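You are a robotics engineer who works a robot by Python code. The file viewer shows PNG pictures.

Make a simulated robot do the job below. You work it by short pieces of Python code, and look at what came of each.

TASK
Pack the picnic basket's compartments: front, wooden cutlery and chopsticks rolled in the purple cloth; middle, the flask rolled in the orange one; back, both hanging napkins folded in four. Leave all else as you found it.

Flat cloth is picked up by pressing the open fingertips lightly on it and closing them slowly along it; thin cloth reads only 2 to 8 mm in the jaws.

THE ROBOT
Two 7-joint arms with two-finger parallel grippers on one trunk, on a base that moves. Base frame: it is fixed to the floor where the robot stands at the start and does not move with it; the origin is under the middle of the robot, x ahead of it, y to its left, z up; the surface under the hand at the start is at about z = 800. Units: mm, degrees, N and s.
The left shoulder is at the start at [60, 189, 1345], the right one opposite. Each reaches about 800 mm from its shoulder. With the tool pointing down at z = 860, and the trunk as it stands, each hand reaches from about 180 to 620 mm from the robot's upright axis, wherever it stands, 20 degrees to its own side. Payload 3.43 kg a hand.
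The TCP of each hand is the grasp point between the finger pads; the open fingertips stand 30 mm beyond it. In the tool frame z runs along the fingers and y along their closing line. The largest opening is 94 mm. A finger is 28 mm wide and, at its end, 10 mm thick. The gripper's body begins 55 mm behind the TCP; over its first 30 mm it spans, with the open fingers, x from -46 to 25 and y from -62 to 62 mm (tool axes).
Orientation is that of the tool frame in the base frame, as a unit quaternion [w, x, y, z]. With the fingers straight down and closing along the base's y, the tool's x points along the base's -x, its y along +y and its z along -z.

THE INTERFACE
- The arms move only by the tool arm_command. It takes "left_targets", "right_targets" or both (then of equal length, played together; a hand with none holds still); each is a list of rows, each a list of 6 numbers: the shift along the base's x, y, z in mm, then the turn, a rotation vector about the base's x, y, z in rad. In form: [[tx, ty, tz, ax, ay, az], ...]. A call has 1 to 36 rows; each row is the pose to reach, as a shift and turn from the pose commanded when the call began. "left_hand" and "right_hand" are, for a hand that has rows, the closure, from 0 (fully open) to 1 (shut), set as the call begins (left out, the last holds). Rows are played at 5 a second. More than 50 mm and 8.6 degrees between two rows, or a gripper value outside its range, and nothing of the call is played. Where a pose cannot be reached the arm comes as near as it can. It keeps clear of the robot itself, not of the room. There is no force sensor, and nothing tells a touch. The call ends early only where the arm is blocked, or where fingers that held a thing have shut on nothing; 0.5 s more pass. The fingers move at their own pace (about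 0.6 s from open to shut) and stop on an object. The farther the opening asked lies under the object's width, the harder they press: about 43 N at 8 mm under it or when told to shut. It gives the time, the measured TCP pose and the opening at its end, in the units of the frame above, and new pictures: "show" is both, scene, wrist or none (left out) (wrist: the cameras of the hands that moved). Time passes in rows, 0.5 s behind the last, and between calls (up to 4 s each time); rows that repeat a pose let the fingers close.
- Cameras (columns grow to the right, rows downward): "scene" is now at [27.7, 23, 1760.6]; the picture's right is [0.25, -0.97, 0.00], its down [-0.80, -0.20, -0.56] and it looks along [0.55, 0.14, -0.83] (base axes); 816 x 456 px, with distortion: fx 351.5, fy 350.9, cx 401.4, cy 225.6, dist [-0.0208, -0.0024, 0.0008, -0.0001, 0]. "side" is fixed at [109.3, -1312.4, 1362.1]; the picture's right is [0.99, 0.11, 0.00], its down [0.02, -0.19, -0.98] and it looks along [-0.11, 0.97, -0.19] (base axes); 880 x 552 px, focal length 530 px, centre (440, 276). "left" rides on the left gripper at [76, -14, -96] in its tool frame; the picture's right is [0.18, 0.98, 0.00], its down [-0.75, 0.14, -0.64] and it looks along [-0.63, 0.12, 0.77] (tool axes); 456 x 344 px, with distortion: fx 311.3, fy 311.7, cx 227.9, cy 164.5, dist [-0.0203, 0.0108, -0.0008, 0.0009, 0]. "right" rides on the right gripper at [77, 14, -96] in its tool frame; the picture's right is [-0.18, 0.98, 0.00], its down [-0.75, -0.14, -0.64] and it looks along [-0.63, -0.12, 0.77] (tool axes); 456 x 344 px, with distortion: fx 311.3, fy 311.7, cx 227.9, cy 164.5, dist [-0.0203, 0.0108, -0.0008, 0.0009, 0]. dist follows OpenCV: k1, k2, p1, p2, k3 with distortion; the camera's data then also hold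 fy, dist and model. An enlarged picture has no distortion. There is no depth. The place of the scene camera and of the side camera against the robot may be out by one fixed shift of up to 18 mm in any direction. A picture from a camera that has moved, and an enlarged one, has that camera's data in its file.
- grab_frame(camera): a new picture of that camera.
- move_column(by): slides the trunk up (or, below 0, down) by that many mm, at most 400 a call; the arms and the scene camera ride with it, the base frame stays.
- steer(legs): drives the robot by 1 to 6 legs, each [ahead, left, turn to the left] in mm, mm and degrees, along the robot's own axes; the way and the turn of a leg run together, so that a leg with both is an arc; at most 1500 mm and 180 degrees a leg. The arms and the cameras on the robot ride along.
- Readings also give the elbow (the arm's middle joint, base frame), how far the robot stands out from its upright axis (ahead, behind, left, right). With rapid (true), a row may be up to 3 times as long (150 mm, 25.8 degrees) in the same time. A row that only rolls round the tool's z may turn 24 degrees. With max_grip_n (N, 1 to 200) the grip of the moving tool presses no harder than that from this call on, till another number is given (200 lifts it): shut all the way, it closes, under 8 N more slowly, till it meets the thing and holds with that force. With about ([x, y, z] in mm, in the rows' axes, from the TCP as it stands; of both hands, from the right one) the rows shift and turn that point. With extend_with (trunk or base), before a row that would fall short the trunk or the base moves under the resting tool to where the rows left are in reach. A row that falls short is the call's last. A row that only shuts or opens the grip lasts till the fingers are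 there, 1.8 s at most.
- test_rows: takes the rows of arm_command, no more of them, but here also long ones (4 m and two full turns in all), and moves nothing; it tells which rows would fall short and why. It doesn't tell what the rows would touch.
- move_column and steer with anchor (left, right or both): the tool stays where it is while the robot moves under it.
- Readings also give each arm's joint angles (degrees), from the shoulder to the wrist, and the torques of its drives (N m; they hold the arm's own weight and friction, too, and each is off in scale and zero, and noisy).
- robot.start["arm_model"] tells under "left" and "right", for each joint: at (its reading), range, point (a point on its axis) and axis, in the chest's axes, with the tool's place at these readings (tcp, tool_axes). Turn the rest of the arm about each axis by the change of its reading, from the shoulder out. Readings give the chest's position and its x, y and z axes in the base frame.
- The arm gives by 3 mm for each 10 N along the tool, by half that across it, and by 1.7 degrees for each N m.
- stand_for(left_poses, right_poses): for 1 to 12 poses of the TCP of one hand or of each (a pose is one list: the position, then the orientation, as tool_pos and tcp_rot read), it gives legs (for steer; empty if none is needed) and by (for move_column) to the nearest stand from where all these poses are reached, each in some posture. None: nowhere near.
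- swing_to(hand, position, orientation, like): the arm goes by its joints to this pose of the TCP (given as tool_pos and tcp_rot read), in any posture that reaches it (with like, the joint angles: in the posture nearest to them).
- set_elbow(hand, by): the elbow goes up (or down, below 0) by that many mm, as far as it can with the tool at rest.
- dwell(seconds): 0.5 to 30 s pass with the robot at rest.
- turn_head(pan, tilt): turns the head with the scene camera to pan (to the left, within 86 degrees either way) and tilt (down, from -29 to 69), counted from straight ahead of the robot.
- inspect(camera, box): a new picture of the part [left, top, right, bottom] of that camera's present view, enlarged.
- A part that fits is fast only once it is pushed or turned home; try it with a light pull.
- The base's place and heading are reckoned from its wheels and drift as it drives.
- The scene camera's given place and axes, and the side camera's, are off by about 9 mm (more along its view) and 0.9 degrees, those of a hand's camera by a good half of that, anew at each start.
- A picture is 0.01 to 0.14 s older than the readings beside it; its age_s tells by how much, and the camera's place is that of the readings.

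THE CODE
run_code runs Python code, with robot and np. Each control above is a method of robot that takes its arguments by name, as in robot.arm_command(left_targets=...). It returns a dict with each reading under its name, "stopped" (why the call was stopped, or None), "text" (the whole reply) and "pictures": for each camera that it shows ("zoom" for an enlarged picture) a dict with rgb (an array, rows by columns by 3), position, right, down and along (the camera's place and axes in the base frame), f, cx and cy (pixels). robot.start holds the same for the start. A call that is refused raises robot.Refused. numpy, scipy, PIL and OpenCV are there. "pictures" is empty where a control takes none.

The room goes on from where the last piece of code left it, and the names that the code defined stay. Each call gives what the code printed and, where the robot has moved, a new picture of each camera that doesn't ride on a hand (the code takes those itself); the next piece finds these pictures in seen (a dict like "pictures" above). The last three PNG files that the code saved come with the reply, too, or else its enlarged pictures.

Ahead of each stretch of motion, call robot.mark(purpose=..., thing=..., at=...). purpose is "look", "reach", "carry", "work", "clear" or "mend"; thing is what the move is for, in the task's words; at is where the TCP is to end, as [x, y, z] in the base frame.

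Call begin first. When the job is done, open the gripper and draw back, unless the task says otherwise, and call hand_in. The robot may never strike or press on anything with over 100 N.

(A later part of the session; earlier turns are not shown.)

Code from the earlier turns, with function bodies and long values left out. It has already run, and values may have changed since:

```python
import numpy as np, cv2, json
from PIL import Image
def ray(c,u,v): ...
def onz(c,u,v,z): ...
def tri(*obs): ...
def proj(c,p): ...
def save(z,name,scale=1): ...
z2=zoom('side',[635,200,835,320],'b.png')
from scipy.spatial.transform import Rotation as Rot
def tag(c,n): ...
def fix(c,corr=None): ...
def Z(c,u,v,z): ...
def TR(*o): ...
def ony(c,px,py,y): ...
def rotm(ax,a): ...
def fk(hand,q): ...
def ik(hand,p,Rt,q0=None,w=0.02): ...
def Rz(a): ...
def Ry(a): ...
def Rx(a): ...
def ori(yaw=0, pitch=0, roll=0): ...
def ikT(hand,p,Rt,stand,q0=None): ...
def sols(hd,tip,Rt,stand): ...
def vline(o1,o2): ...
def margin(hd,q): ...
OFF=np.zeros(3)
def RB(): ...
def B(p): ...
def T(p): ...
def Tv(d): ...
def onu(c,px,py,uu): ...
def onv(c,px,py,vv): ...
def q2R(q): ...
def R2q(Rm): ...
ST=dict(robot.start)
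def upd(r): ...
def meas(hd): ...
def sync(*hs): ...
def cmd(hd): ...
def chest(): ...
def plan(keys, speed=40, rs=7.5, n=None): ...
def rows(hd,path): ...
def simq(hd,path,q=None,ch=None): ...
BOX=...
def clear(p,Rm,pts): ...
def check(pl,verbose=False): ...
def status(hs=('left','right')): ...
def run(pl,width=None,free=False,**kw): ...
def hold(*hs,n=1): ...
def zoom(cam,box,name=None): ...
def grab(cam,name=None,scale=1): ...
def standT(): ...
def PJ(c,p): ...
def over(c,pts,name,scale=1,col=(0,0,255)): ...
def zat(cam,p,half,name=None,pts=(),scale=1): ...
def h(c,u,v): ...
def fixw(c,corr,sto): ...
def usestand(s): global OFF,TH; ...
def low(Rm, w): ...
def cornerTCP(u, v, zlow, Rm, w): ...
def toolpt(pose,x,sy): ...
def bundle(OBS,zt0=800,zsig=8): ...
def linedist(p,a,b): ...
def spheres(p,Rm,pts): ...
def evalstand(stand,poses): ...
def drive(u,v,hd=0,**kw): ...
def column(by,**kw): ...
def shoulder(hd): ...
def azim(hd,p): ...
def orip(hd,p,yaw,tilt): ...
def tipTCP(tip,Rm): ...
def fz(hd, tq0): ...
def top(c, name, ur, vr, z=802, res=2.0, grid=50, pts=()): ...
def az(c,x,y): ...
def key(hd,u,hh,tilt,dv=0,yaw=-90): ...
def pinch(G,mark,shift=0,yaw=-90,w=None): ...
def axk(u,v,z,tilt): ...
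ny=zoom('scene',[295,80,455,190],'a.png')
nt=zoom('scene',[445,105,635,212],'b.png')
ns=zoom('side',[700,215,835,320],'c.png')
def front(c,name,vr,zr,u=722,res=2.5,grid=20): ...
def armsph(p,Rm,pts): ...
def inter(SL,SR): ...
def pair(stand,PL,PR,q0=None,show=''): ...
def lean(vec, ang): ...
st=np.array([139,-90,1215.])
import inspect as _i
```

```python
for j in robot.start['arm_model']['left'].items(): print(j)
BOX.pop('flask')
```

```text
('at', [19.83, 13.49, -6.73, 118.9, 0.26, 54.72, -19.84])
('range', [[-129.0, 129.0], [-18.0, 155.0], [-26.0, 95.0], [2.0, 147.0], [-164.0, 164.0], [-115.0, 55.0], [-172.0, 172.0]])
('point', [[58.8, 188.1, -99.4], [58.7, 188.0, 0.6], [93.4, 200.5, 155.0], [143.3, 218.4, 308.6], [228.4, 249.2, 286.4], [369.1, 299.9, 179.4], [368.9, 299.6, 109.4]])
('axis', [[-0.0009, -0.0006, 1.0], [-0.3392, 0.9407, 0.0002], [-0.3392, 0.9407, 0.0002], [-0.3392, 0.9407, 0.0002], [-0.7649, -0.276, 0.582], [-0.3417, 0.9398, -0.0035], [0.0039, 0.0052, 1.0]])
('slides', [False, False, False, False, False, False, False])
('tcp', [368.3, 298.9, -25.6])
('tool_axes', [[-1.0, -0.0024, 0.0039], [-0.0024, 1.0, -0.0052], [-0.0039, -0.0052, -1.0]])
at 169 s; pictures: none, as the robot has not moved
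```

```python
YAW={'left':-90,'right':90};SG={'left':1,'right':-1}
def hand(hd,tip,psi,fwd,out=0):
    # crease along Rz(psi)*v; fwd: fingers lean away (0 = down, 90 = horizontal); out: wrist leans outward along the crease
    Rm=Rz(psi)@Ry(-fwd)@Rx(-SG[hd]*out)@ori(YAW[hd]);return (tipTCP(tip,Rm),Rm)
def both(c,psi,half,fwd,out=0):
    return {hd:hand(hd,np.array(c,float)+SG[hd]*half*Rz(psi)[:,1],psi,fwd,out) for hd in YAW}
p,Rm=hand('left',[734,-86,1202],0,90);print(p,Rm.round(2))
p,Rm=hand('left',[534,-86,802],0,0,20);print(p,Rm.round(2))
def pr(stand,P,show='',skip=('table',)):
    S={};txt=show
    for hd in YAW:
        p,Rm=P[hd];best=None
        for j5,j6 in((0,-30),(60,-20),(-60,-20)):
            q,e=ikT(hd,p,Rm,stand,[0,40,25,100,j5,j6,-SG[hd]*90-j5]);sc=e*10+abs(q[4])*.1+abs(q[2]-25)*.1
            if best is None or sc<best[0]: best=(sc,q,e)
        _,q,e=best;pts=fk(hd,q)[2]+stand;S[hd]=armsph(np.array(p,float),Rm,pts)
        txt+=f' {hd[0]} {q.round(0).astype(int)} e{e:.0f} '+str({k:int(v) for k,v in clear(p,Rm,pts).items() if v<30 and k not in skip})
    d,i,j=inter(S['left'],S['right']);print(txt,'gap',int(d),i,j)
for stand in ([199-60,-200,1215],):
    stand=np.array(stand,float)
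    pr(stand,both([734,-209,1202],0,123,90),'teal')
    pr(stand,both([734,114,1202],0,126,90),'yell')
    pr(stand,both([540,-209,1230],0,123,45),'teal off')
    pr(stand,both([540,114,1230],0,126,45),'yell off')
    for psi in(-40,-25,-10,45,66):
        C=np.array([570,-30,812.]);d=Rz(psi)[:,0]
        pr(stand,both(C+70*d+[0,0,140],psi,123,35),f'{psi} A0')
        pr(stand,both(C-70*d,psi,123,20),f'{psi} A1')
        p2=psi+90 if psi<0 else psi-90
        pr(stand,both(C-[0,0,10],p2,58,0,18),f'{psi} B ')
    for v in(-455,-404,-352):
        pr(stand,both([770,v,950],0,58,55,15),f'{v} C0');pr(stand,both([650,v,825],0,58,20,15),f'{v} C1')
```

```text
[ 704.  -86. 1202.] [[-0.  0.  1.]
 [ 1.  0.  0.]
 [-0.  1. -0.]]
[534.  -75.7 830.2] [[-0.   1.   0. ]
 [ 0.9  0.  -0.3]
 [-0.3 -0.  -0.9]]
teal l [-14  19  28 114  15 -72 -94] e0 {} r [-11  19  28 115  11 -72 -93] e0 {} gap 152 2 2
yell l [ 40  28  28  93 -44 -67 -69] e0 {} r [ -51   50    6   81   60  -65 -126] e0 {} gap 125 26 13
teal off l [ -24  -11   -4  147   99  -18 -172] e18 {} r [-18 -18   4 140 -52  16 -26] e0 {} gap 152 2 2
yell off l [  55    3    6  117 -120  -42   -7] e0 {} r [-65  -3  62  45 134 -63 172] e0 {} gap 63 28 8
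-40 A0 l [ 16  45  16  93 -99 -29 -41] e0 {'yellow': -3} r [-52  41  20  97 -61  41  55] e0 {} gap 91 26 12
-40 A1 l [ 27  57  23  89 -97 -19 -59] e0 {} r [-64  61  20  85 -46  27  57] e0 {} gap 46 25 14
-40 B  l [ 14  58  20 113 -35 -26 -20] e0 {} r [-29  82 -12  95  79  20 172] e112 {} gap 91 2 2
-25 A0 l [ 18  38  24  96 -77 -24 -52] e0 {} r [-46  36  27  96 -77  34  53] e0 {} gap 126 28 13
-25 A1 l [ 29  58  19 104 -52 -20 -92] e0 {} r [-59  50  37  84 -69  21  62] e0 {} gap 78 24 14
-25 B  l [  8  54  28 112 -19 -31 -15] e0 {} r [-29  83 -12  90  64  23 172] e127 {} gap 91 2 2
-10 A0 l [ 19  40  16 111 -44 -24 -74] e0 {} r [-41  32  35  90 -92  26  47] e0 {} gap 152 2 2
-10 A1 l [  28   55   23  113  -26  -29 -103] e0 {} r [-53  63   9 109  60 -20 -88] e0 {} gap 99 25 30
-10 B  l [  1  51  35 111  -6 -34  -5] e0 {} r [-29  85 -12  82  48  30 172] e135 {'yellow': 26, 'teal': 27} gap 91 2 2
45 A0 l [  5  27  29 128  36 -38 -86] e0 {} r [-29  56   6  83  85   9 172] e0 {'teal': -19} gap 152 2 2
45 A1 l [-12  51  37 121  25 -43 -53] e0 {} r [-25  44  53  63  79   7 172] e0 {'basket': 23} gap 102 30 30
45 B  l [   9   73   10   70   15   44 -157] e0 {'yellow': 17} r [-44  60  21  87  -4  -7   2] e0 {} gap 91 2 2
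66 A0 l [ -7  31  24 132  65 -37 -80] e0 {} r [-28  71 -12  80  68  23 172] e16 {'yellow': 0, 'teal': -19} gap 111 13 30
66 A1 l [-28  58  22 123  45 -29 -37] e0 {} r [-22  76  -2  82  57  16 172] e0 {} gap 18 30 30
66 B  l [  13   68   13   78   26   35 -150] e0 {} r [-37  65  13  89 -70  -9  42] e0 {} gap 91 2 2
-455 C0 l [ -40   65   18   58   52  -23 -117] e0 {'teal': -1} r [ 26  54  21  82 -59 -42 -56] e0 {} gap 79 2 2
-455 C1 l [-41  71  16  57  -6  11 -46] e0 {'basket': 20} r [ 26  59  23  79  73  23 172] e0 {'basket': 20} gap 79 2 2
-404 C0 l [ -35   58   25   64   34  -26 -101] e0 {'teal': -15} r [ 19  51  25  85 -49 -42 -62] e0 {} gap 79 2 2
-404 C1 l [-36  68  15  70  19   3 -75] e0 {'basket': 20} r [ 20  50  39  73  79  21 172] e0 {'basket': 20} gap 79 2 2
-352 C0 l [-30  54  26  73  20 -30 -90] e0 {'teal': -15} r [ 12  48  28  87 -39 -42 -67] e0 {} gap 79 2 2
-352 C1 l [-31  63  18  77 -46  -4 -16] e0 {'basket': 20} r [ 12  62  12  96 -71 -20 -32] e0 {'basket': 20} gap 79 2 2
at 169 s; pictures: none, as the robot has not moved
```

```python
def pr(stand,P,show='',skip=('table',)):
    S={};txt=show
    for hd in YAW:
        p,Rm=P[hd];best=None
        for j5,j6 in((0,-30),(60,-20),(-60,-20)):
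          for j7 in(-130,-50):
            q,e=ikT(hd,p,Rm,stand,[0,40,25,100,j5,j6,j7-j5]);sc=e*10+abs(q[4])*.1+abs(q[2]-25)*.1+(30 if q[5]>0 else 0)*.1
            if best is None or sc<best[0]: best=(sc,q,e)
        _,q,e=best;pts=fk(hd,q)[2]+stand;S[hd]=armsph(np.array(p,float),Rm,pts)
        txt+=f' {hd[0]} {q.round(0).astype(int)} e{e:.0f} '+str({k:int(v) for k,v in clear(p,Rm,pts).items() if v<30 and k not in skip})
    d,i,j=inter(S['left'],S['right']);print(txt,'gap',int(d),i,j)
for stand in ([100,-200,1215],):
    stand=np.array(stand,float)
    pr(stand,both([734,-209,1202],0,123,90),'teal')
    pr(stand,both([734,114,1202],0,126,90),'yell')
    for tip,f in(([650,1190],75),([600,1130],55),([590,1080],45)):
        pr(stand,both([tip[0],-209,tip[1]],0,123,f),'teal off')
        pr(stand,both([tip[0],114,tip[1]],0,126,f),'yell off')
    for psi in(-35,-25,-15,0):
        C=np.array([550,-50,812.]);d=Rz(psi)[:,0]
        pr(stand,both(C+70*d+[0,0,140],psi,123,40),f'{psi} A0',('table','teal'))
        pr(stand,both(C-70*d,psi,123,25),f'{psi} A1',('table','teal'))
        p2=psi+90
        pr(stand,both(C-[0,0,10],p2,55,0,15),f'{psi} B ',('table','teal'))
        pr(stand,both(C-[0,0,10],p2,55,0,8),f'{psi} B8',('table','teal'))
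    for v in(-455,-404,-352):
        pr(stand,both([770,v,950],0,55,55,15),f'{v} C0',('table','teal'));pr(stand,both([650,v,825],0,55,30,15),f'{v} C1',('table','teal'))
```

```text
teal l [-12  24  25 107  13 -67 -95] e0 {} r [-10  24  26 107  10 -67 -94] e0 {} gap 152 2 2
yell l [ 37  35  21  89 -42 -63 -68] e0 {} r [ -48   50   15   66   60  -60 -131] e0 {} gap 138 26 14
teal off l [-16   7  26 123  19 -53 -98] e0 {} r [-12   7  26 124  15 -53 -96] e0 {} gap 152 2 2
yell off l [ 44  21  20 105 -56 -53 -62] e0 {} r [ -55   36   16   81   76  -55 -137] e0 {} gap 110 26 12
teal off l [ -17    5   22  129   26  -33 -102] e0 {} r [ -13    5   23  129   20  -32 -100] e0 {} gap 152 2 2
yell off l [ 45  14  28 103 -77 -37 -47] e0 {} r [ -57   35   12   86   99  -44 -151] e0 {} gap 104 26 12
teal off l [ -16   11   22  126   27  -25 -103] e0 {} r [ -12   10   23  126   21  -25 -100] e0 {} gap 152 2 2
yell off l [ 44  19  26 102 -85 -29 -39] e0 {} r [-55  38  14  83 -69  38  19] e0 {} gap 111 26 12
-35 A0 l [ 15  40  30  85 -85 -30 -48] e0 {} r [ -48   39   25   96  106  -42 -120] e0 {} gap 108 28 13
-35 A1 l [ 26  57  24  92 -75 -23 -75] e0 {} r [-62  54  33  80 -60  29  63] e0 {} gap 62 25 30
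-35 B  l [  5  54  27 105 -30 -20 -11] e0 {} r [ -29  100  -12   38 -164  -61   56] e3 {} gap 73 2 2
-35 B8 l [  2  57  20 106 -30 -10  -7] e0 {} r [ -32   90   -2   42    9   53 -119] e0 {} gap 46 2 2
-25 A0 l [ 16  42  21  98 -65 -28 -62] e0 {} r [ -45   42   19  102   91  -37 -117] e0 {} gap 126 28 13
-25 A1 l [ 27  54  28  98 -51 -25 -90] e0 {} r [ -58   58   22   95   93  -25 -101] e0 {} gap 72 25 30
-25 B  l [  2  54  27 108 -18 -23 -10] e0 {} r [ -30  103  -12   31 -164  -66   47] e17 {} gap 73 2 2
-25 B8 l [  0  54  25 104 -19 -11  -6] e0 {} r [ -33   97  -12   44    8   55 -127] e6 {} gap 46 2 2
-15 A0 l [ 16  39  22 104 -45 -28 -73] e0 {} r [ -41   41   21  102   77  -33 -116] e0 {} gap 146 28 14
-15 A1 l [  26   56   24  108  -31  -32 -101] e0 {} r [-54  56  24 100  68 -25 -90] e0 {} gap 93 25 30
-15 B  l [ -2  54  27 109  -8 -24  -5] e0 {} r [ -30  104  -12   28 -164  -69   39] e32 {} gap 73 2 2
-15 B8 l [ -3  54  25 105  -8 -12  -4] e0 {} r [ -34   97  -12   44    7   55 -135] e16 {} gap 46 2 2
0 A0 l [ 15  36  24 112 -19 -32 -86] e0 {} r [ -35   40   24   98   55  -27 -114] e0 {} gap 152 2 2
0 A1 l [ 21  51  34 112 -13 -42 -99] e0 {} r [-44  57  22 105  39 -28 -84] e0 {} gap 127 26 30
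0 B  l [ -8  51  32 106   5 -24   3] e0 {} r [ -34   95  -12   47   10   55 -151] e53 {} gap 42 10 12
0 B8 l [ -7  53  27 104   5 -12   2] e0 {} r [ -35   97  -12   43    6   55 -148] e28 {} gap 23 9 11
-455 C0 l [ -38   74   12   47   67  -18 -134] e0 {} r [ 23  56  25  68 -65 -37 -46] e0 {} gap 73 2 2
-455 C1 l [-41  77  12  56 -66   8  11] e0 {'basket': 8} r [ 26  61  25  75 -85 -26 -31] e0 {'basket': 8} gap 73 2 2
-404 C0 l [ -33   62   28   47   45  -18 -115] e0 {} r [ 17  57  18  79 -52 -37 -55] e0 {} gap 73 2 2
-404 C1 l [-36  72  12  69  38  -7 -97] e0 {'basket': 8} r [ 19  64  17  86 -67 -26 -44] e0 {'basket': 8} gap 73 2 2
-352 C0 l [-28  58  25  61  22 -22 -95] e0 {} r [ 10  54  21  80 -42 -37 -61] e0 {} gap 73 2 2
-352 C1 l [-31  64  24  70   7 -11 -71] e0 {'basket': 8} r [ 12  61  22  87 -54 -26 -50] e0 {'basket': 8} gap 73 2 2
at 169 s; pictures: none, as the robot has not moved
```

```python
for stand in ([115,-200,1215],[115,-160,1215]):
    stand=np.array(stand,float);print(stand)
    for psi in(40,50,60):
        C=np.array([545,-50,812.]);d=Rz(psi)[:,0]
        pr(stand,both(C+70*d+[0,0,140],psi,123,45),f'{psi} A0',('table','teal'))
        pr(stand,both(C-70*d,psi,123,25),f'{psi} A1',('table','teal'))
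        p2=psi-90
        pr(stand,both(C-[0,0,10],p2,57,0,8),f'{psi} B8',('table','teal'))
        pr(stand,both(C+[0,0,170],p2,57,10,8),f'{psi} B8 up',('table','teal'))
    for v in(-455,-404,-352):
        pr(stand,both([770,v,950],0,57,55,8),f'{v} C0',('table','teal'));pr(stand,both([650,v,825],0,57,25,8),f'{v} C1',('table','teal'))
```

```text
[ 115. -200. 1215.]
40 A0 l [ -2  36  25 132  34 -56 -79] e0 {} r [-26  45  25  85 -28 -21 -74] e0 {} gap 146 30 30
40 A1 l [-18  55  36 122  28 -50 -53] e0 {} r [-23  58  22  97 -19 -22 -87] e0 {'basket': 6} gap 65 30 30
40 B8 l [   3   66   15   77   10   29 -152] e0 {} r [-43  61  19  82  -3   9   5] e0 {} gap 50 2 2
40 B8 up l [   7   36   15   95   21   37 -165] e0 {} r [-49  34  18  93 -23  30  27] e0 {} gap 50 2 2
50 A0 l [ -9  35  28 131  49 -53 -76] e0 {} r [-25  52  17  83 -53 -22 -57] e0 {} gap 118 30 30
50 A1 l [-28  58  28 124  38 -42 -43] e0 {} r [-20  61  20  90 -45 -17 -74] e0 {'basket': 6} gap 29 30 30
50 B8 l [   4   64   16   80   13   26 -146] e0 {} r [-41  59  25  78   7  10 -16] e0 {} gap 50 2 2
50 B8 up l [   8   34   16   99   24   33 -159] e0 {} r [-46  32  20  94 -22  26  15] e0 {} gap 50 2 2
60 A0 l [-15  37  25 132  64 -49 -74] e0 {} r [-24  53  22  71 -81 -25 -37] e0 {} gap 95 14 30
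60 A1 l [-34  57  27 120  52 -32 -42] e0 {} r [-18  66  12  86 -78 -17 -51] e0 {'basket': 7} gap 16 30 30
60 B8 l [   5   62   18   82   17   23 -141] e0 {} r [-39  60  23  79  15  11 -36] e0 {} gap 50 2 2
60 B8 up l [   9   30   19  101   26   29 -153] e0 {} r [-44  32  19  96 -19  23   0] e0 {} gap 50 2 2
-455 C0 l [ -41   76    6   51   82  -26 -146] e0 {} r [ 21  54  21  80 -46 -36 -63] e0 {} gap 50 2 2
-455 C1 l [-43  79   8  53 -34  19 -19] e0 {'basket': 17} r [ 22  56  29  77 -81 -17 -30] e0 {'basket': 17} gap 50 2 2
-404 C0 l [ -37   65   18   57   62  -25 -128] e0 {} r [ 14  51  24  83 -35 -36 -70] e0 {} gap 50 2 2
-404 C1 l [-39  67  24  56 -44  13 -12] e0 {'basket': 17} r [ 15  60  19  89 -56 -17 -49] e0 {'basket': 17} gap 50 2 2
-352 C0 l [ -32   56   27   61   46  -26 -114] e0 {} r [  7  49  26  84 -24 -36 -75] e0 {} gap 50 2 2
-352 C1 l [ -34   67   16   73   87   -7 -147] e0 {'basket': 17} r [  8  56  25  88 -43 -17 -56] e0 {'basket': 17} gap 50 2 2
[ 115. -160. 1215.]
40 A0 l [-12  39  22 134  43 -54 -77] e0 {} r [-21  43  26  89 -33 -25 -73] e0 {} gap 124 30 30
40 A1 l [-30  52  38 118  35 -43 -50] e0 {} r [-17  58  22 100 -24 -24 -89] e0 {'basket': 6} gap 48 30 30
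40 B8 l [  -3   66   15   77   12   28 -148] e0 {} r [-39  58  22  88   3   4  -4] e0 {} gap 50 2 2
40 B8 up l [   1   35   16   96   22   35 -161] e0 {} r [-45  29  22  98 -25  25  26] e0 {} gap 50 2 2
50 A0 l [-19  36  26 130  59 -50 -76] e0 {} r [-20  49  19  86 -56 -25 -59] e0 {} gap 100 30 30
50 A1 l [-37  60  21 125  45 -36 -42] e0 {} r [-14  59  21  92 -48 -19 -77] e0 {'basket': 6} gap 23 30 30
50 B8 l [  -1   64   17   80   15   26 -142] e0 {} r [-36  58  23  87  21   5 -35] e0 {} gap 50 2 2
50 B8 up l [   2   33   18   99   25   32 -154] e0 {} r [-42  27  25  98 -24  22  13] e0 {} gap 50 2 2
60 A0 l [-25  38  21 131  75 -47 -76] e0 {} r [-20  50  24  74 -80 -28 -42] e0 {} gap 80 14 30
60 A1 l [-42  57  24 117  64 -27 -48] e0 {} r [-13  64  15  87 -78 -18 -57] e0 {'basket': 7} gap 16 30 29
60 B8 l [   0   62   19   82   19   22 -137] e0 {} r [-34  56  28  82  25   8 -51] e0 {} gap 50 2 2
60 B8 up l [   3   30   19  102   27   27 -148] e0 {} r [-40  27  23 101 -20  19  -2] e0 {} gap 50 2 2
-455 C0 l [-44  87  -1  37 -77  28  12] e0 {} r [ 26  57  18  78 -55 -36 -58] e0 {} gap 50 2 2
-455 C1 l [-46  89   0  42 -26  28 -25] e0 {'basket': 17} r [ 27  61  21  78 -92 -18 -23] e0 {'basket': 17} gap 50 2 2
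-404 C0 l [ -40   73    9   53   77  -25 -142] e0 {} r [ 20  53  22  81 -43 -36 -65] e0 {} gap 50 2 2
-404 C1 l [-42  77  11  55 -36  17 -17] e0 {'basket': 17} r [ 21  63  14  89 -69 -17 -42] e0 {'basket': 17} gap 50 2 2
-352 C0 l [ -36   63   21   58   58  -25 -125] e0 {} r [ 13  51  25  83 -32 -36 -71] e0 {} gap 50 2 2
-352 C1 l [-38  71  11  68 -60  10   4] e0 {'basket': 17} r [ 14  59  21  89 -53 -17 -51] e0 {'basket': 17} gap 50 2 2
at 169 s; pictures: none, as the robot has not moved
```

```python
robot.mark(purpose='reach',thing='teal hanging napkin',at=B([704,-332,1202]).tolist())
r=drive(118,-200)
status();print(ST['chest position'])
def jpath(hd,keys,m=12):
    # poses along a joint-space line through key poses (table frame); keys: (p,R,q guess)
    cp,cR=chest();qs=[np.array(ST[hd+'_joint angles'],float)]
    for p,Rm,qg in keys: qs.append(ik(hd,cR.T@(B(p)-cp),cR.T@RB()@Rm,qg)[0])
    def F(q):
        a,b,_=fk(hd,q);return T(cR@a+cp),RB().T@cR@b
    ends=[cmd(hd)]+[(np.array(k[0],float),k[1]) for k in keys];out=[]
    for i in range(len(keys)):
        e0=ends[i][0]-F(qs[i])[0];e1=ends[i+1][0]-F(qs[i+1])[0]
        for s in np.linspace(0,1,m+1)[1:]:
            p,Rm=F(qs[i]+(qs[i+1]-qs[i])*s);out.append((p+e0*(1-s)+e1*s,Rm))
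        out[-1]=ends[i+1]
    return out
P=both([655,-209,1202],0,123,90)
pl=plan({hd:jpath(hd,[(*P[hd],[-14,10,26,120,15,-65,-97])]) for hd in YAW},speed=45,rs=8.2)
check(pl,True)
c=grab('scene','s.png',2)
```

```text
None stand (array([ 119.3, -201.6]), np.float64(-0.16787457328309685))
left at [458.7  -0.7 906.2] err [0. 0. 0.] [0. 0. 0.] w 24.3 q [3.1, 32.8, 34.9, 113.1, -8.6, -1.0, -69.5] tq [0.05, -8.92, -4.91, -1.13, 0.08, 0.08, -0.1]
right at [ 498.8 -460.5  950. ] err [0. 0. 0.] [0. 0. 0.] w 68.0 q [12.1, 11.8, 54.4, 101.7, 80.1, 0.2, -2.4] tq [0.03, -9.39, -8.26, -2.18, 0.03, 0.07, 0.0]
[177.9, -155.1, 1221.0]
left 24 rows; err 0.0 end q [-16.3   4.8  44.1 118.4  16.9 -77.8 -93.5] max dq [1.  1.4 0.7 0.4 1.3 3.8 1.2] {}
    [465.8  -3.4 908.6] [  2.7  32.3  35.5 112.7  -8.1  -2.5 -69.9] 0.0
    [478.6  -8.3 913.7] [  1.9  30.9  36.2 112.8  -7.2  -5.8 -70.8] 0.0
    [491.1 -13.1 919.4] [  1.1  29.7  36.8 112.9  -6.1  -9.  -71.8] 0.0
    [503.5 -17.8 926.1] [  0.4  28.5  37.2 113.1  -5.1 -12.1 -72.8] 0.0
    [515.5 -22.4 933.6] [ -0.4  27.3  37.6 113.3  -4.  -15.3 -73.7] 0.0
    [527.3 -26.9 941.9] [ -1.3  26.1  38.  113.5  -2.9 -18.4 -74.7] 0.0
    [538.6 -31.4 951. ] [ -2.1  25.   38.4 113.7  -1.9 -21.6 -75.7] 0.0
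    [549.6 -35.8 960.9] [ -2.9  23.8  38.8 114.   -0.8 -24.8 -76.7] 0.0
    [560.  -40.1 971.6] [ -3.7  22.7  39.1 114.2   0.3 -28.  -77.7] 0.0
    [570.  -44.3 983.2] [ -4.5  21.5  39.5 114.5   1.5 -31.3 -78.7] 0.0
    [579.4 -48.3 995.5] [ -5.3  20.3  39.8 114.7   2.6 -34.6 -79.8] 0.0
    [ 588.2  -52.3 1008.6] [ -6.2  19.2  40.2 115.    3.7 -37.8 -80.8] 0.0
    [ 596.2  -56.1 1022.5] [ -7.   18.   40.5 115.3   4.8 -41.2 -81.8] 0.0
    [ 603.6  -59.9 1037.1] [ -7.9  16.8  40.8 115.5   5.9 -44.5 -82.9] 0.0
    [ 610.1  -63.4 1052.4] [ -8.7  15.6  41.2 115.8   7.1 -47.9 -84. ] 0.0
    [ 615.8  -66.9 1068.5] [ -9.6  14.3  41.5 116.1   8.2 -51.4 -85. ] 0.0
    [ 620.6  -70.1 1085.2] [-10.5  13.1  41.9 116.4   9.4 -54.9 -86.2] 0.0
    [ 624.3  -73.2 1102.6] [-11.3  11.8  42.2 116.7  10.5 -58.4 -87.3] 0.0
    [ 627.2  -76.1 1120.5] [-12.3  10.6  42.6 117.   11.8 -62.  -88.4] 0.0
    [ 628.4  -78.8 1139.1] [-13.2   9.2  42.9 117.4  13.  -65.7 -89.6] 0.0
    [ 628.6  -81.3 1158.3] [-14.2   7.9  43.3 117.7  14.2 -69.4 -90.8] 0.0
    [ 628.2  -83.6 1177.9] [-15.1   6.6  43.6 117.9  15.4 -73.2 -92. ] 0.0
    [ 626.3  -85.2 1193.9] [-15.9   5.4  43.9 118.2  16.4 -76.3 -93. ] 0.0
    [ 625.  -86. 1202.] [-16.3   4.8  44.1 118.4  16.9 -77.8 -93.5] 0.0
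right 24 rows; err 0.0 end q [-14.5   0.6  49.6 115.1  14.7 -75.8 -93.8] max dq [1.3 1.  1.  1.  3.4 3.6 4.3] {}
    [ 498.9 -463.7  951.5] [ 11.3  12.3  53.6 102.1  78.5  -1.6  -4.2] 0.0
    [ 499.6 -469.2  955. ] [ 10.2  12.4  52.7 103.1  75.5  -5.   -7.6] 0.0
    [ 500.9 -474.4  959.2] [  9.1  12.2  52.  104.1  72.7  -8.4 -11.1] 0.0
    [ 504.3 -479.4  964.5] [  8.1  12.3  51.  105.1  70.1 -11.7 -15. ] 0.0
    [ 508.4 -483.6  970.4] [  7.   12.2  50.3 106.   67.6 -15.  -18.8] 0.0
    [ 513.9 -487.4  977.3] [  5.9  12.1  49.6 106.9  65.1 -18.3 -22.8] 0.0
    [ 520.1 -489.9  984.9] [  4.8  11.8  49.1 107.6  62.6 -21.7 -26.8] 0.0
    [ 527.5 -491.8  993.4] [  3.7  11.5  48.7 108.3  60.1 -24.9 -30.8] 0.0
    [ 535.4 -492.  1002.6] [  2.5  11.1  48.4 109.   57.6 -28.3 -34.8] 0.0
    [ 544.2 -491.1 1012.6] [  1.4  10.7  48.1 109.5  55.1 -31.5 -38.8] 0.0
    [ 553.3 -489.4 1023.3] [  0.4  10.2  48.  110.1  52.3 -34.8 -42.8] 0.0
    [ 562.8 -485.4 1034.8] [ -0.8   9.7  47.8 110.6  49.6 -38.1 -46.9] 0.0
    [ 572.4 -480.2 1046.8] [ -1.9   9.1  47.8 111.1  46.8 -41.4 -50.9] 0.0
    [ 582.  -473.1 1059.6] [ -3.1   8.5  47.8 111.5  44.  -44.6 -55. ] 0.0
    [ 591.2 -464.4 1073. ] [ -4.2   7.8  47.9 112.   41.1 -48.  -59. ] 0.0
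    [ 600.  -453.9 1087. ] [ -5.4   7.1  47.9 112.4  38.1 -51.2 -63.2] 0.0
    [ 608.  -441.7 1101.5] [ -6.6   6.3  48.1 112.8  35.1 -54.6 -67.3] 0.0
    [ 615.  -427.8 1116.6] [ -7.8   5.5  48.2 113.2  32.  -57.8 -71.5] 0.0
    [ 620.8 -412.2 1132.1] [ -9.1   4.7  48.4 113.5  28.8 -61.4 -75.6] 0.0
    [ 624.8 -395.2 1148.1] [-10.3   3.8  48.6 114.   25.6 -64.7 -79.9] 0.0
    [ 627.3 -376.6 1164.6] [-11.6   2.9  48.9 114.3  22.3 -68.2 -84.2] 0.0
    [ 627.6 -357.  1181.4] [-12.9   1.9  49.3 114.6  18.9 -71.7 -88.5] 0.0
    [ 626.2 -340.5 1195.1] [-13.9   1.1  49.5 114.9  16.1 -74.5 -92. ] 0.0
    [ 625. -332. 1202.] [-14.5   0.6  49.6 115.1  14.7 -75.8 -93.8] 0.0
every row is in reach
at 170 s; pictures: scene, side, s.png
```

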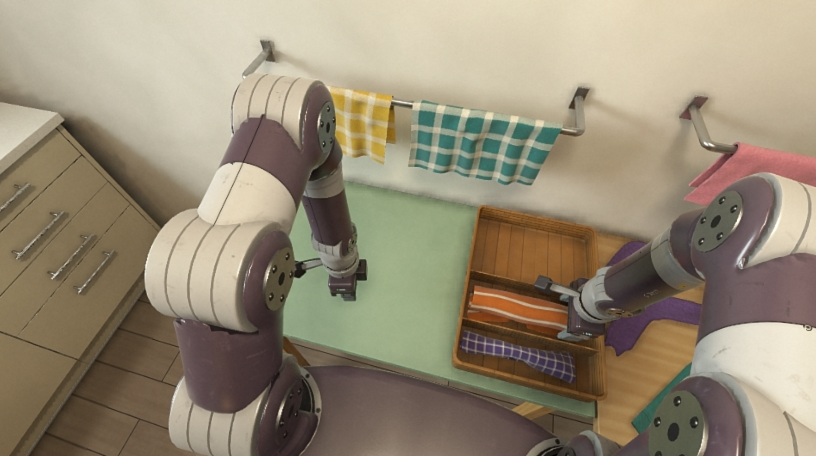

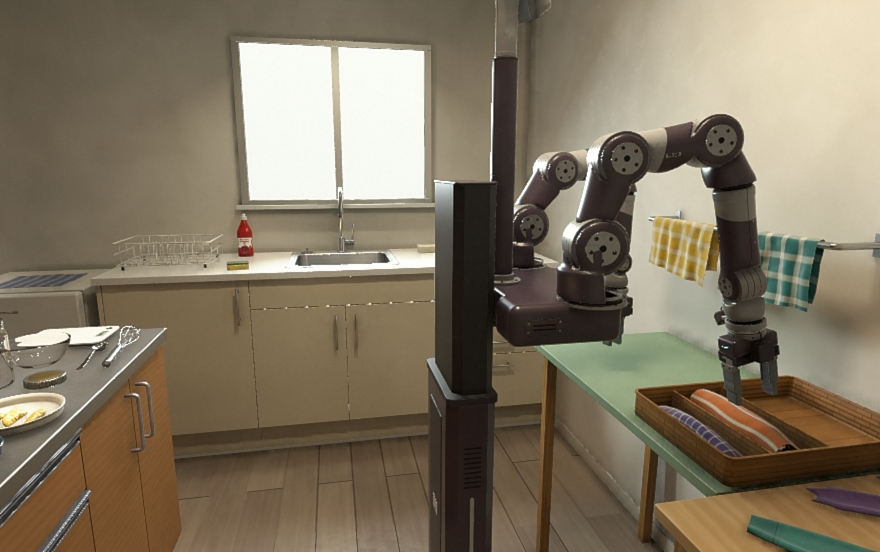

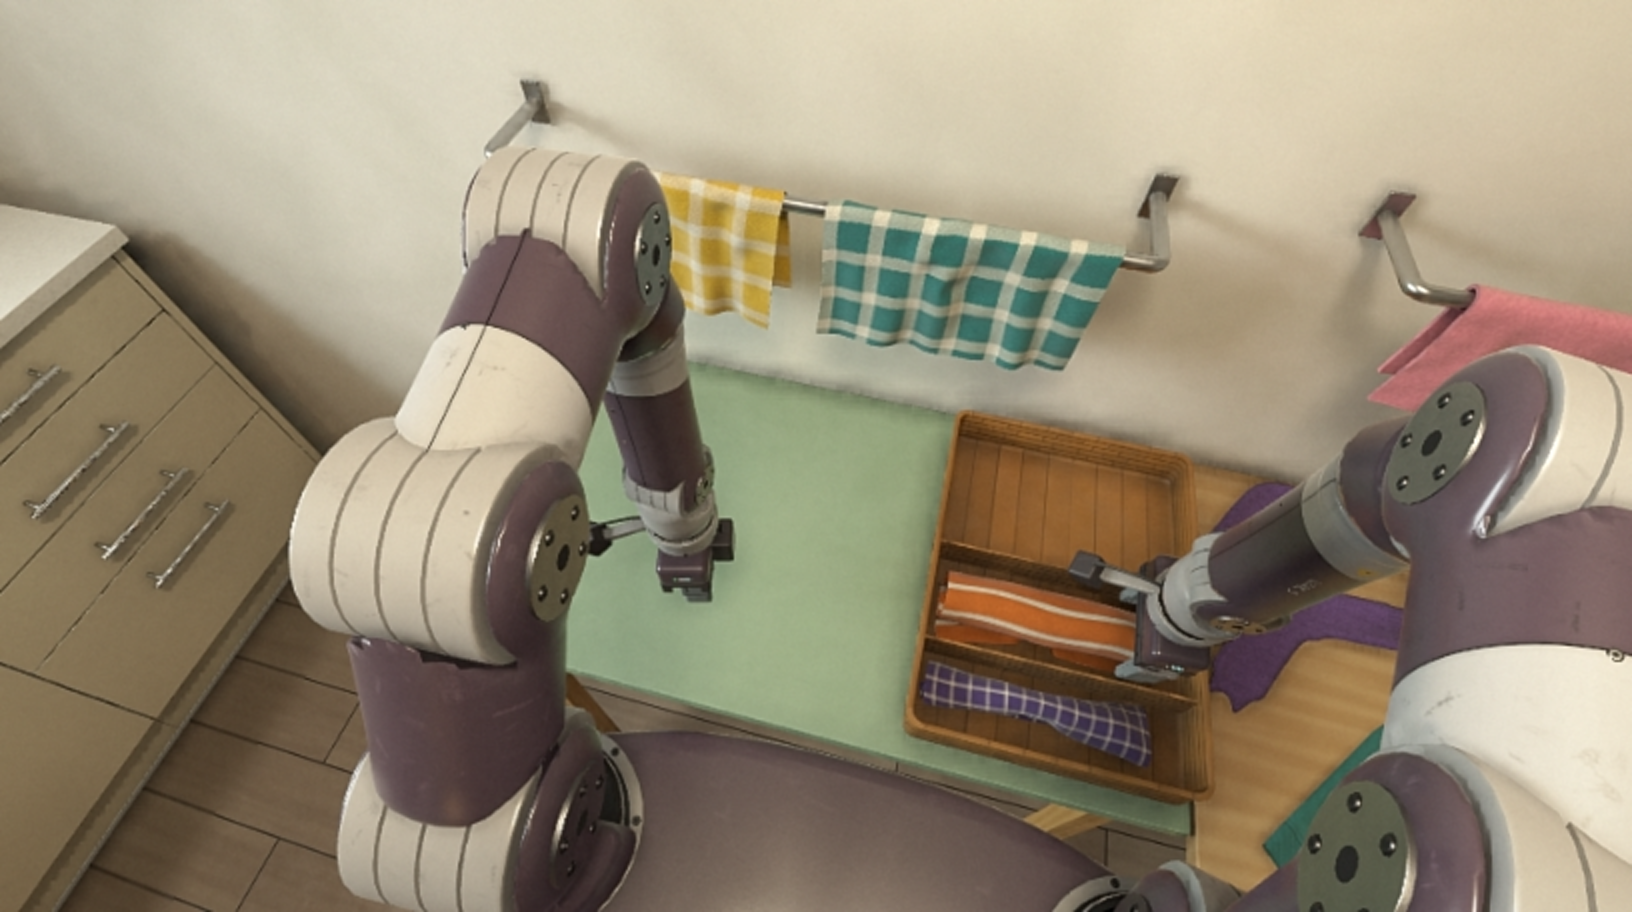

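```python
robot.mark(purpose='reach',thing='teal hanging napkin',at=B(P['right'][0]).tolist())
r=run(pl,width={'left':44,'right':44})
cl=grab('left','l.png',2);cr=grab('right','r.png',2)
pts=[[731,-71,1202],[731,-347,1202],[724,-66,1039],[731,-341,1048],[731,-27,1202]]
over(cl,pts,'l.png',2);over(cr,pts,'r.png',2)
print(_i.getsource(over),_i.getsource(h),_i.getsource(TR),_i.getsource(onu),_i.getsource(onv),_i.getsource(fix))
```

```text
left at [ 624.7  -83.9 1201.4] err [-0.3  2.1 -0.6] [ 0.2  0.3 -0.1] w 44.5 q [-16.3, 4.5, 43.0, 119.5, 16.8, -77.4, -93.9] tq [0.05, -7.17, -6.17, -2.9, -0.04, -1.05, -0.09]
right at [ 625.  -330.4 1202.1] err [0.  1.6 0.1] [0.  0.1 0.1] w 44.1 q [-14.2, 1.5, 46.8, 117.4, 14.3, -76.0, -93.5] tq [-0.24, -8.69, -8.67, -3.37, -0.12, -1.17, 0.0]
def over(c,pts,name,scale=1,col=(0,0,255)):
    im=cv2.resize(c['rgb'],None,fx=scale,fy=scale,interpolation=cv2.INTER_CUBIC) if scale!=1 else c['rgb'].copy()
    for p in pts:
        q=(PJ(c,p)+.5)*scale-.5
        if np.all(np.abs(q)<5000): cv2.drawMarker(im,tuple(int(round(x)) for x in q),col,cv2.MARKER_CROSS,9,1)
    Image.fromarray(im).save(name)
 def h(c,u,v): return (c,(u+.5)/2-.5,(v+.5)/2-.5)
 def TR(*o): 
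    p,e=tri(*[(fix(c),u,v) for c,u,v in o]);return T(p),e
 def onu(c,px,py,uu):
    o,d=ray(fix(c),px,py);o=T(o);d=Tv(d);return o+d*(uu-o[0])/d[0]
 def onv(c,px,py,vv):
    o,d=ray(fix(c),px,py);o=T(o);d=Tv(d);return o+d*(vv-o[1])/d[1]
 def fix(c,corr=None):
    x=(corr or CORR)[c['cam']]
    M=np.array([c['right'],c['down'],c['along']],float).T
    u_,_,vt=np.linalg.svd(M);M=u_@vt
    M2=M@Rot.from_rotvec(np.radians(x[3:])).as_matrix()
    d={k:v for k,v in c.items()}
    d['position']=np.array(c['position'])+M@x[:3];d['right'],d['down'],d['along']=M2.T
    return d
at 176 s; pictures: scene, side, l.png, r.png
```

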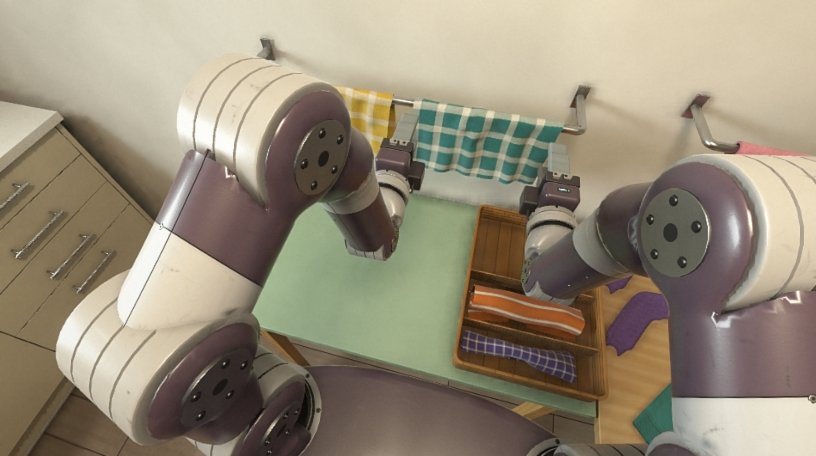

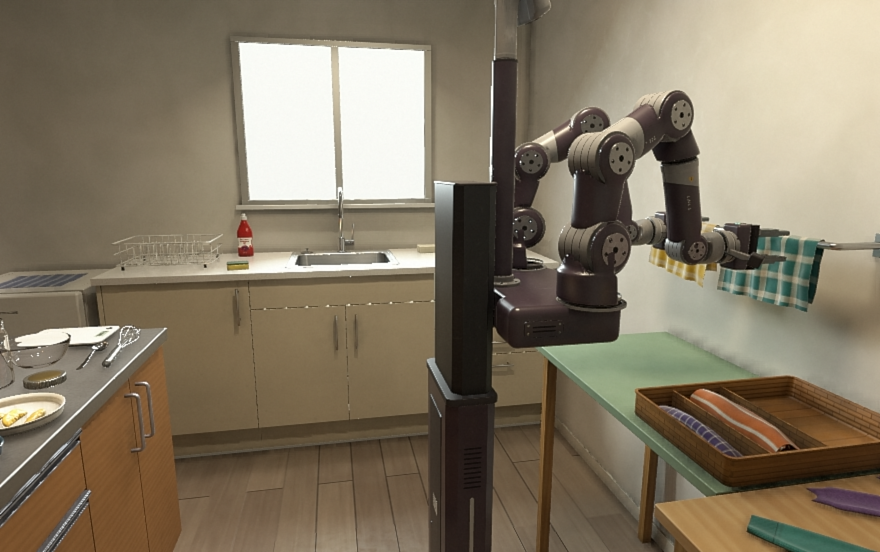

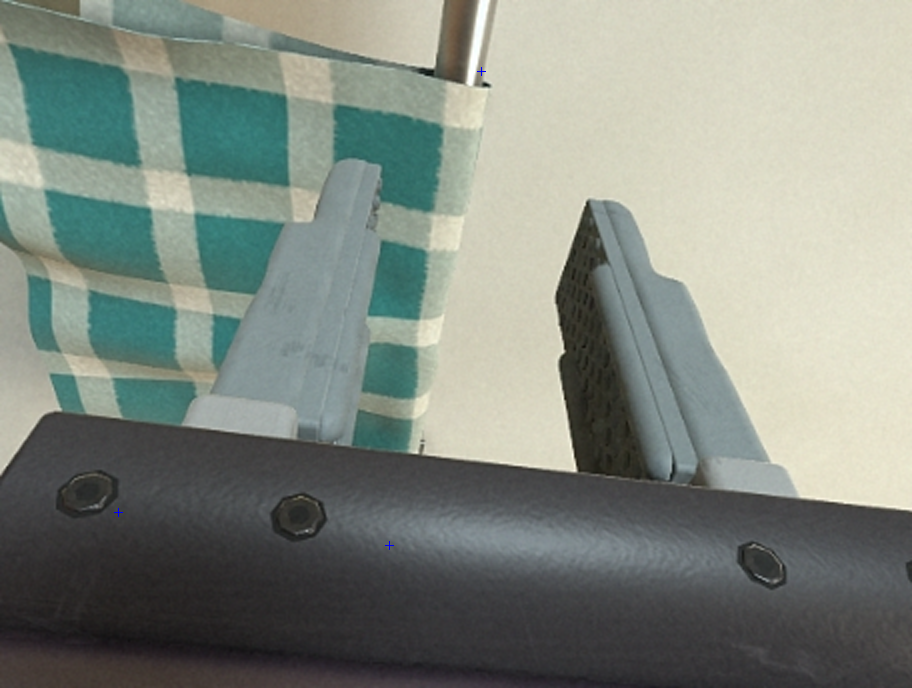

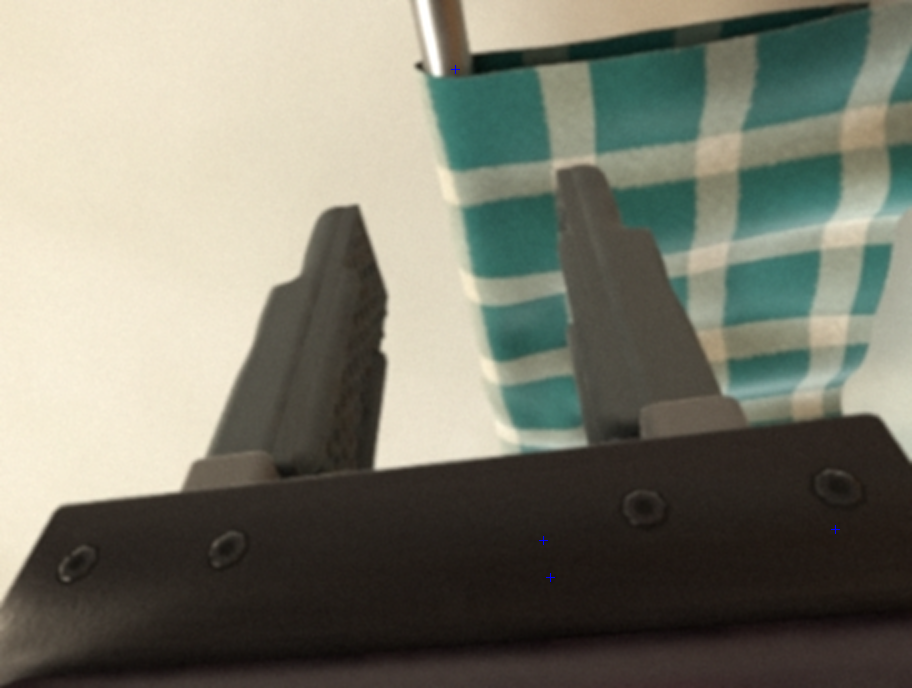

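```python
zl=zoom('left',[170,0,290,90],'l.png');zr=zoom('right',[165,0,285,90],'r.png');print(zl['rgb'].shape)
for c,ps in((cl,[(437,70),(481,80),(491,87),(460,84)]),(cr,[(427,70),(472,68),(415,65),(445,77)])):
    for p in ps: print(c['cam'],p,onu(*h(c,*p),731),onu(*h(c,*p),721))
z=zat('side',[731,-340,1130],45,'side.png')
```

```text
(347, 456, 3)
left (437, 70) [ 731.   -73.  1188.4] [ 721.   -69.9 1188.2]
left (481, 80) [ 731.   -73.6 1202.6] [ 721.   -70.4 1201.6]
left (491, 87) [ 731.   -75.2 1206.1] [ 721.  -72. 1205.]
left (460, 84) [ 731.   -75.9 1196.2] [ 721.   -72.7 1195.6]
right (427, 70) [ 731.  -348.3 1210.9] [ 721.  -351.2 1209.7]
right (472, 68) [ 731.  -346.2 1196.7] [ 721.  -349.3 1196.2]
right (415, 65) [ 731.  -350.5 1214.3] [ 721.  -353.3 1212.9]
right (445, 77) [ 731.  -345.1 1205.7] [ 721.  -348.2 1204.8]
at 176 s; pictures: l.png, r.png, side.png
```

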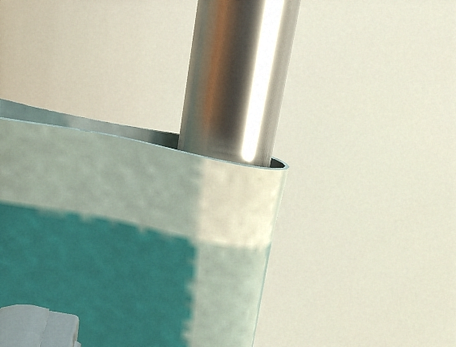

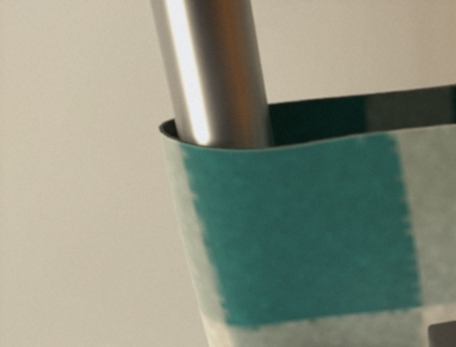

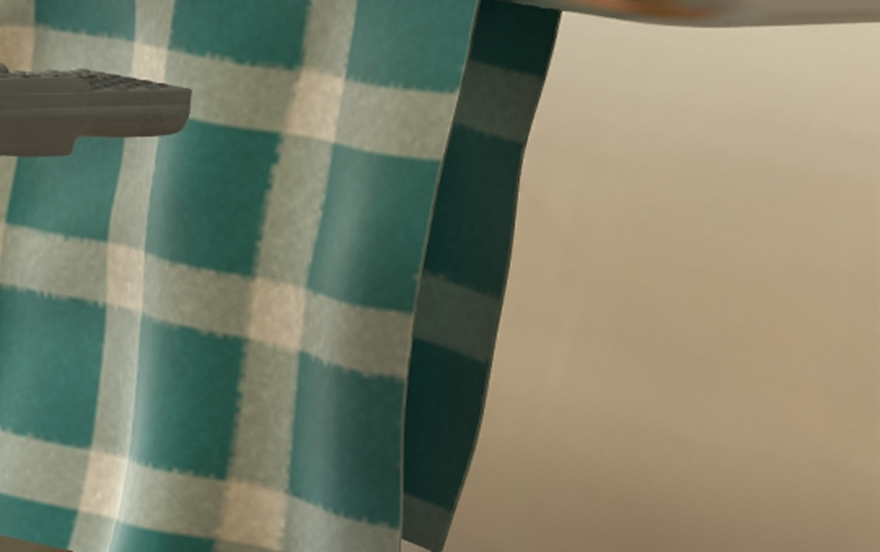

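```python
RH={hd:hand(hd,[0,0,0],0,90)[1] for hd in YAW}
ZR={'left':1195.5,'right':1203.8};VN={'left':-88.5,'right':-334}
pl=plan({hd:[([678,VN[hd],ZR[hd]-6],RH[hd])] for hd in YAW},speed=30)
robot.mark(purpose='reach',thing='teal hanging napkin',at=B(pl['right'][-1][0]).tolist())
r=run(pl)
cl2=grab('left','l.png',2);cr2=grab('right','r.png',2)
```

```text
left at [ 679.   -86.2 1188.9] err [ 1.   2.3 -0.6] [ 0.1  0.2 -0.1] w 44.5 q [-13.8, 13.4, 40.6, 108.5, 14.5, -72.9, -94.4] tq [-0.32, -8.77, -6.67, -3.34, -0.02, -1.01, -0.05]
right at [ 678.6 -332.9 1197.2] err [ 0.6  1.1 -0.6] [0.  0.1 0.1] w 44.1 q [-11.3, 9.5, 43.9, 107.1, 11.6, -70.7, -93.9] tq [0.18, -10.92, -9.26, -4.06, -0.15, -1.14, -0.02]
at 178 s; pictures: scene, side, l.png, r.png
```

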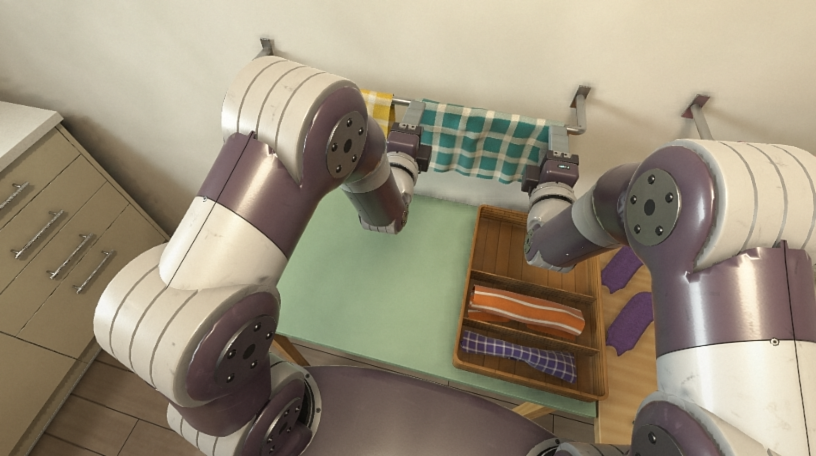

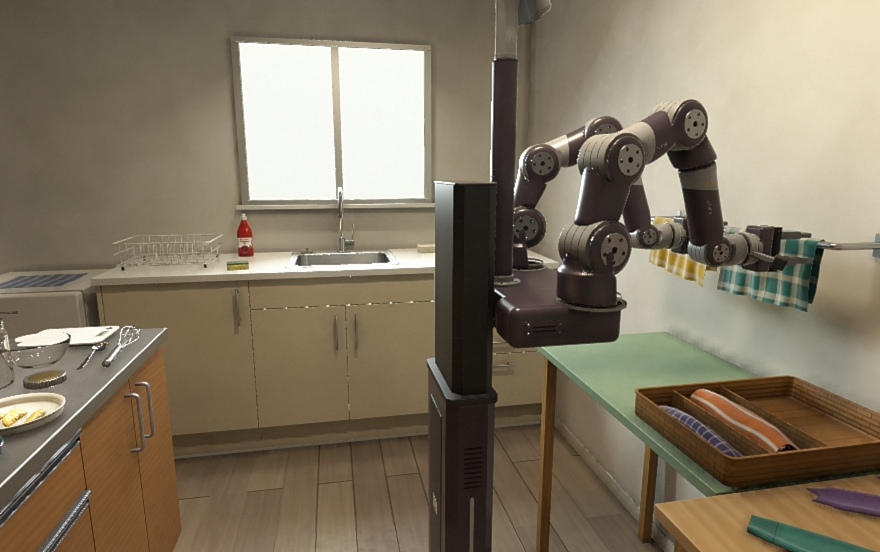

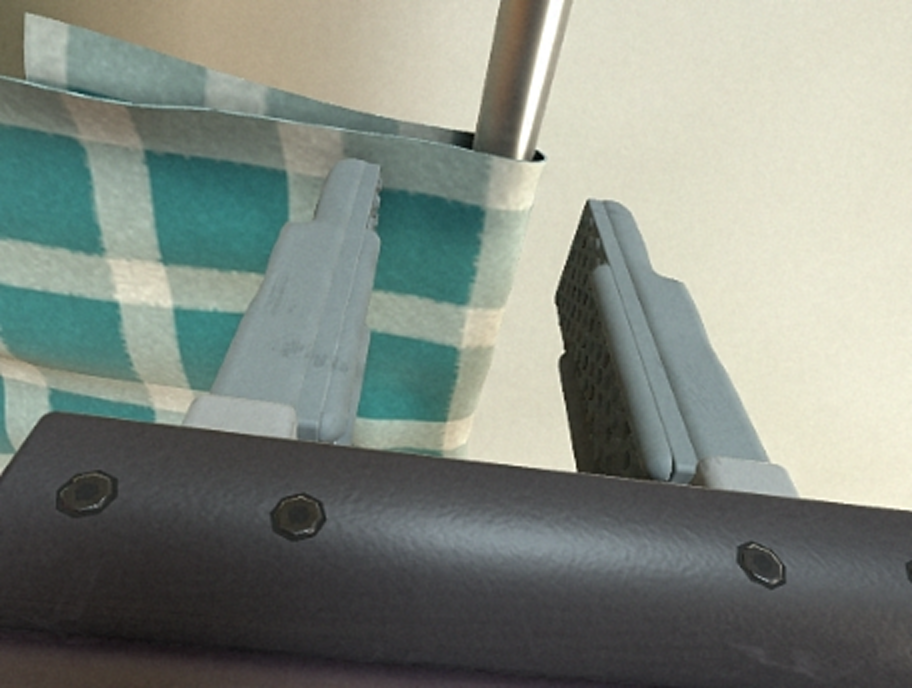

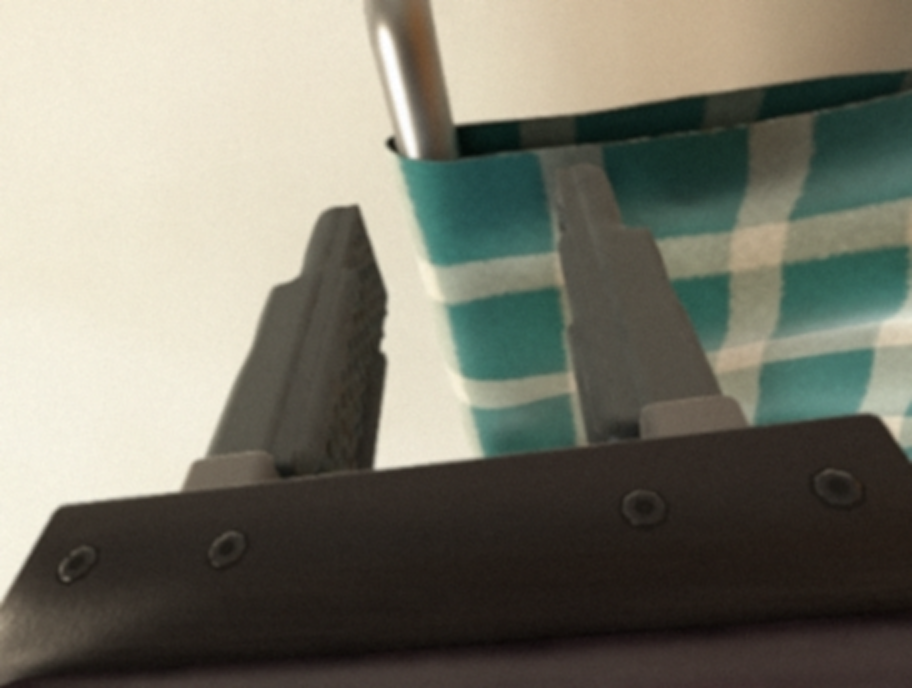

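```python
print('L top',TR(h(cl,491,87),h(cl2,546,158)));print('L stripe corner',TR(h(cl,442,126),h(cl2,484,207)))
print('R top',TR(h(cr,415,65),h(cr2,387,143)));print('R stripe',TR(h(cr,538,67),h(cr2,539,151)),TR(h(cr,589,61),h(cr2,601,145)))
print('L back corner',onv(*h(cl2,26,13),-70),onu(*h(cl2,26,13),745),onu(*h(cl2,26,13),760))
for c,ps in((cl2,[(473,148),(536,155),(546,158)]),(cr2,[(402,152),(457,150),(387,143)])):
    for p in ps: print(c['cam'],p,onu(*h(c,*p),731))
# finger tips as the cameras see them
for c,hd in((cl2,'left'),(cr2,'right')):
    p,Rm=meas(hd);w=ST[hd+'_width']
    over(c,[p+Rm@np.array([x,y*w/2,30]) for x in(-14,14) for y in(-1,1)],hd[0]+'.png',2,(255,0,0))
```

```text
L top (array([ 738.1,  -77.6, 1206.8]), [0.2, 0.2])
L stripe corner (array([ 729.8,  -90.1, 1192.6]), [0.2, 0.2])
R top (array([ 735.8, -349. , 1214.7]), [0.2, 0.2])
R stripe (array([ 723.3, -345.2, 1176.4]), [0.1, 0.1]) (array([ 722.3, -344.4, 1161.5]), [0.2, 0.2])
L back corner [ 755.2  -70.  1070.9] [ 745.   -66.6 1076.9] [ 760.   -71.6 1068. ]
left (473, 148) [ 731.   -75.4 1186.6]
left (536, 155) [ 731.   -74.4 1202.4]
left (546, 158) [ 731.   -74.7 1205.1]
right (402, 152) [ 731.  -347.7 1210.3]
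right (457, 150) [ 731.  -345.7 1196.4]
right (387, 143) [ 731.  -350.8 1213.5]
at 178 s; pictures: l.png, r.png
```

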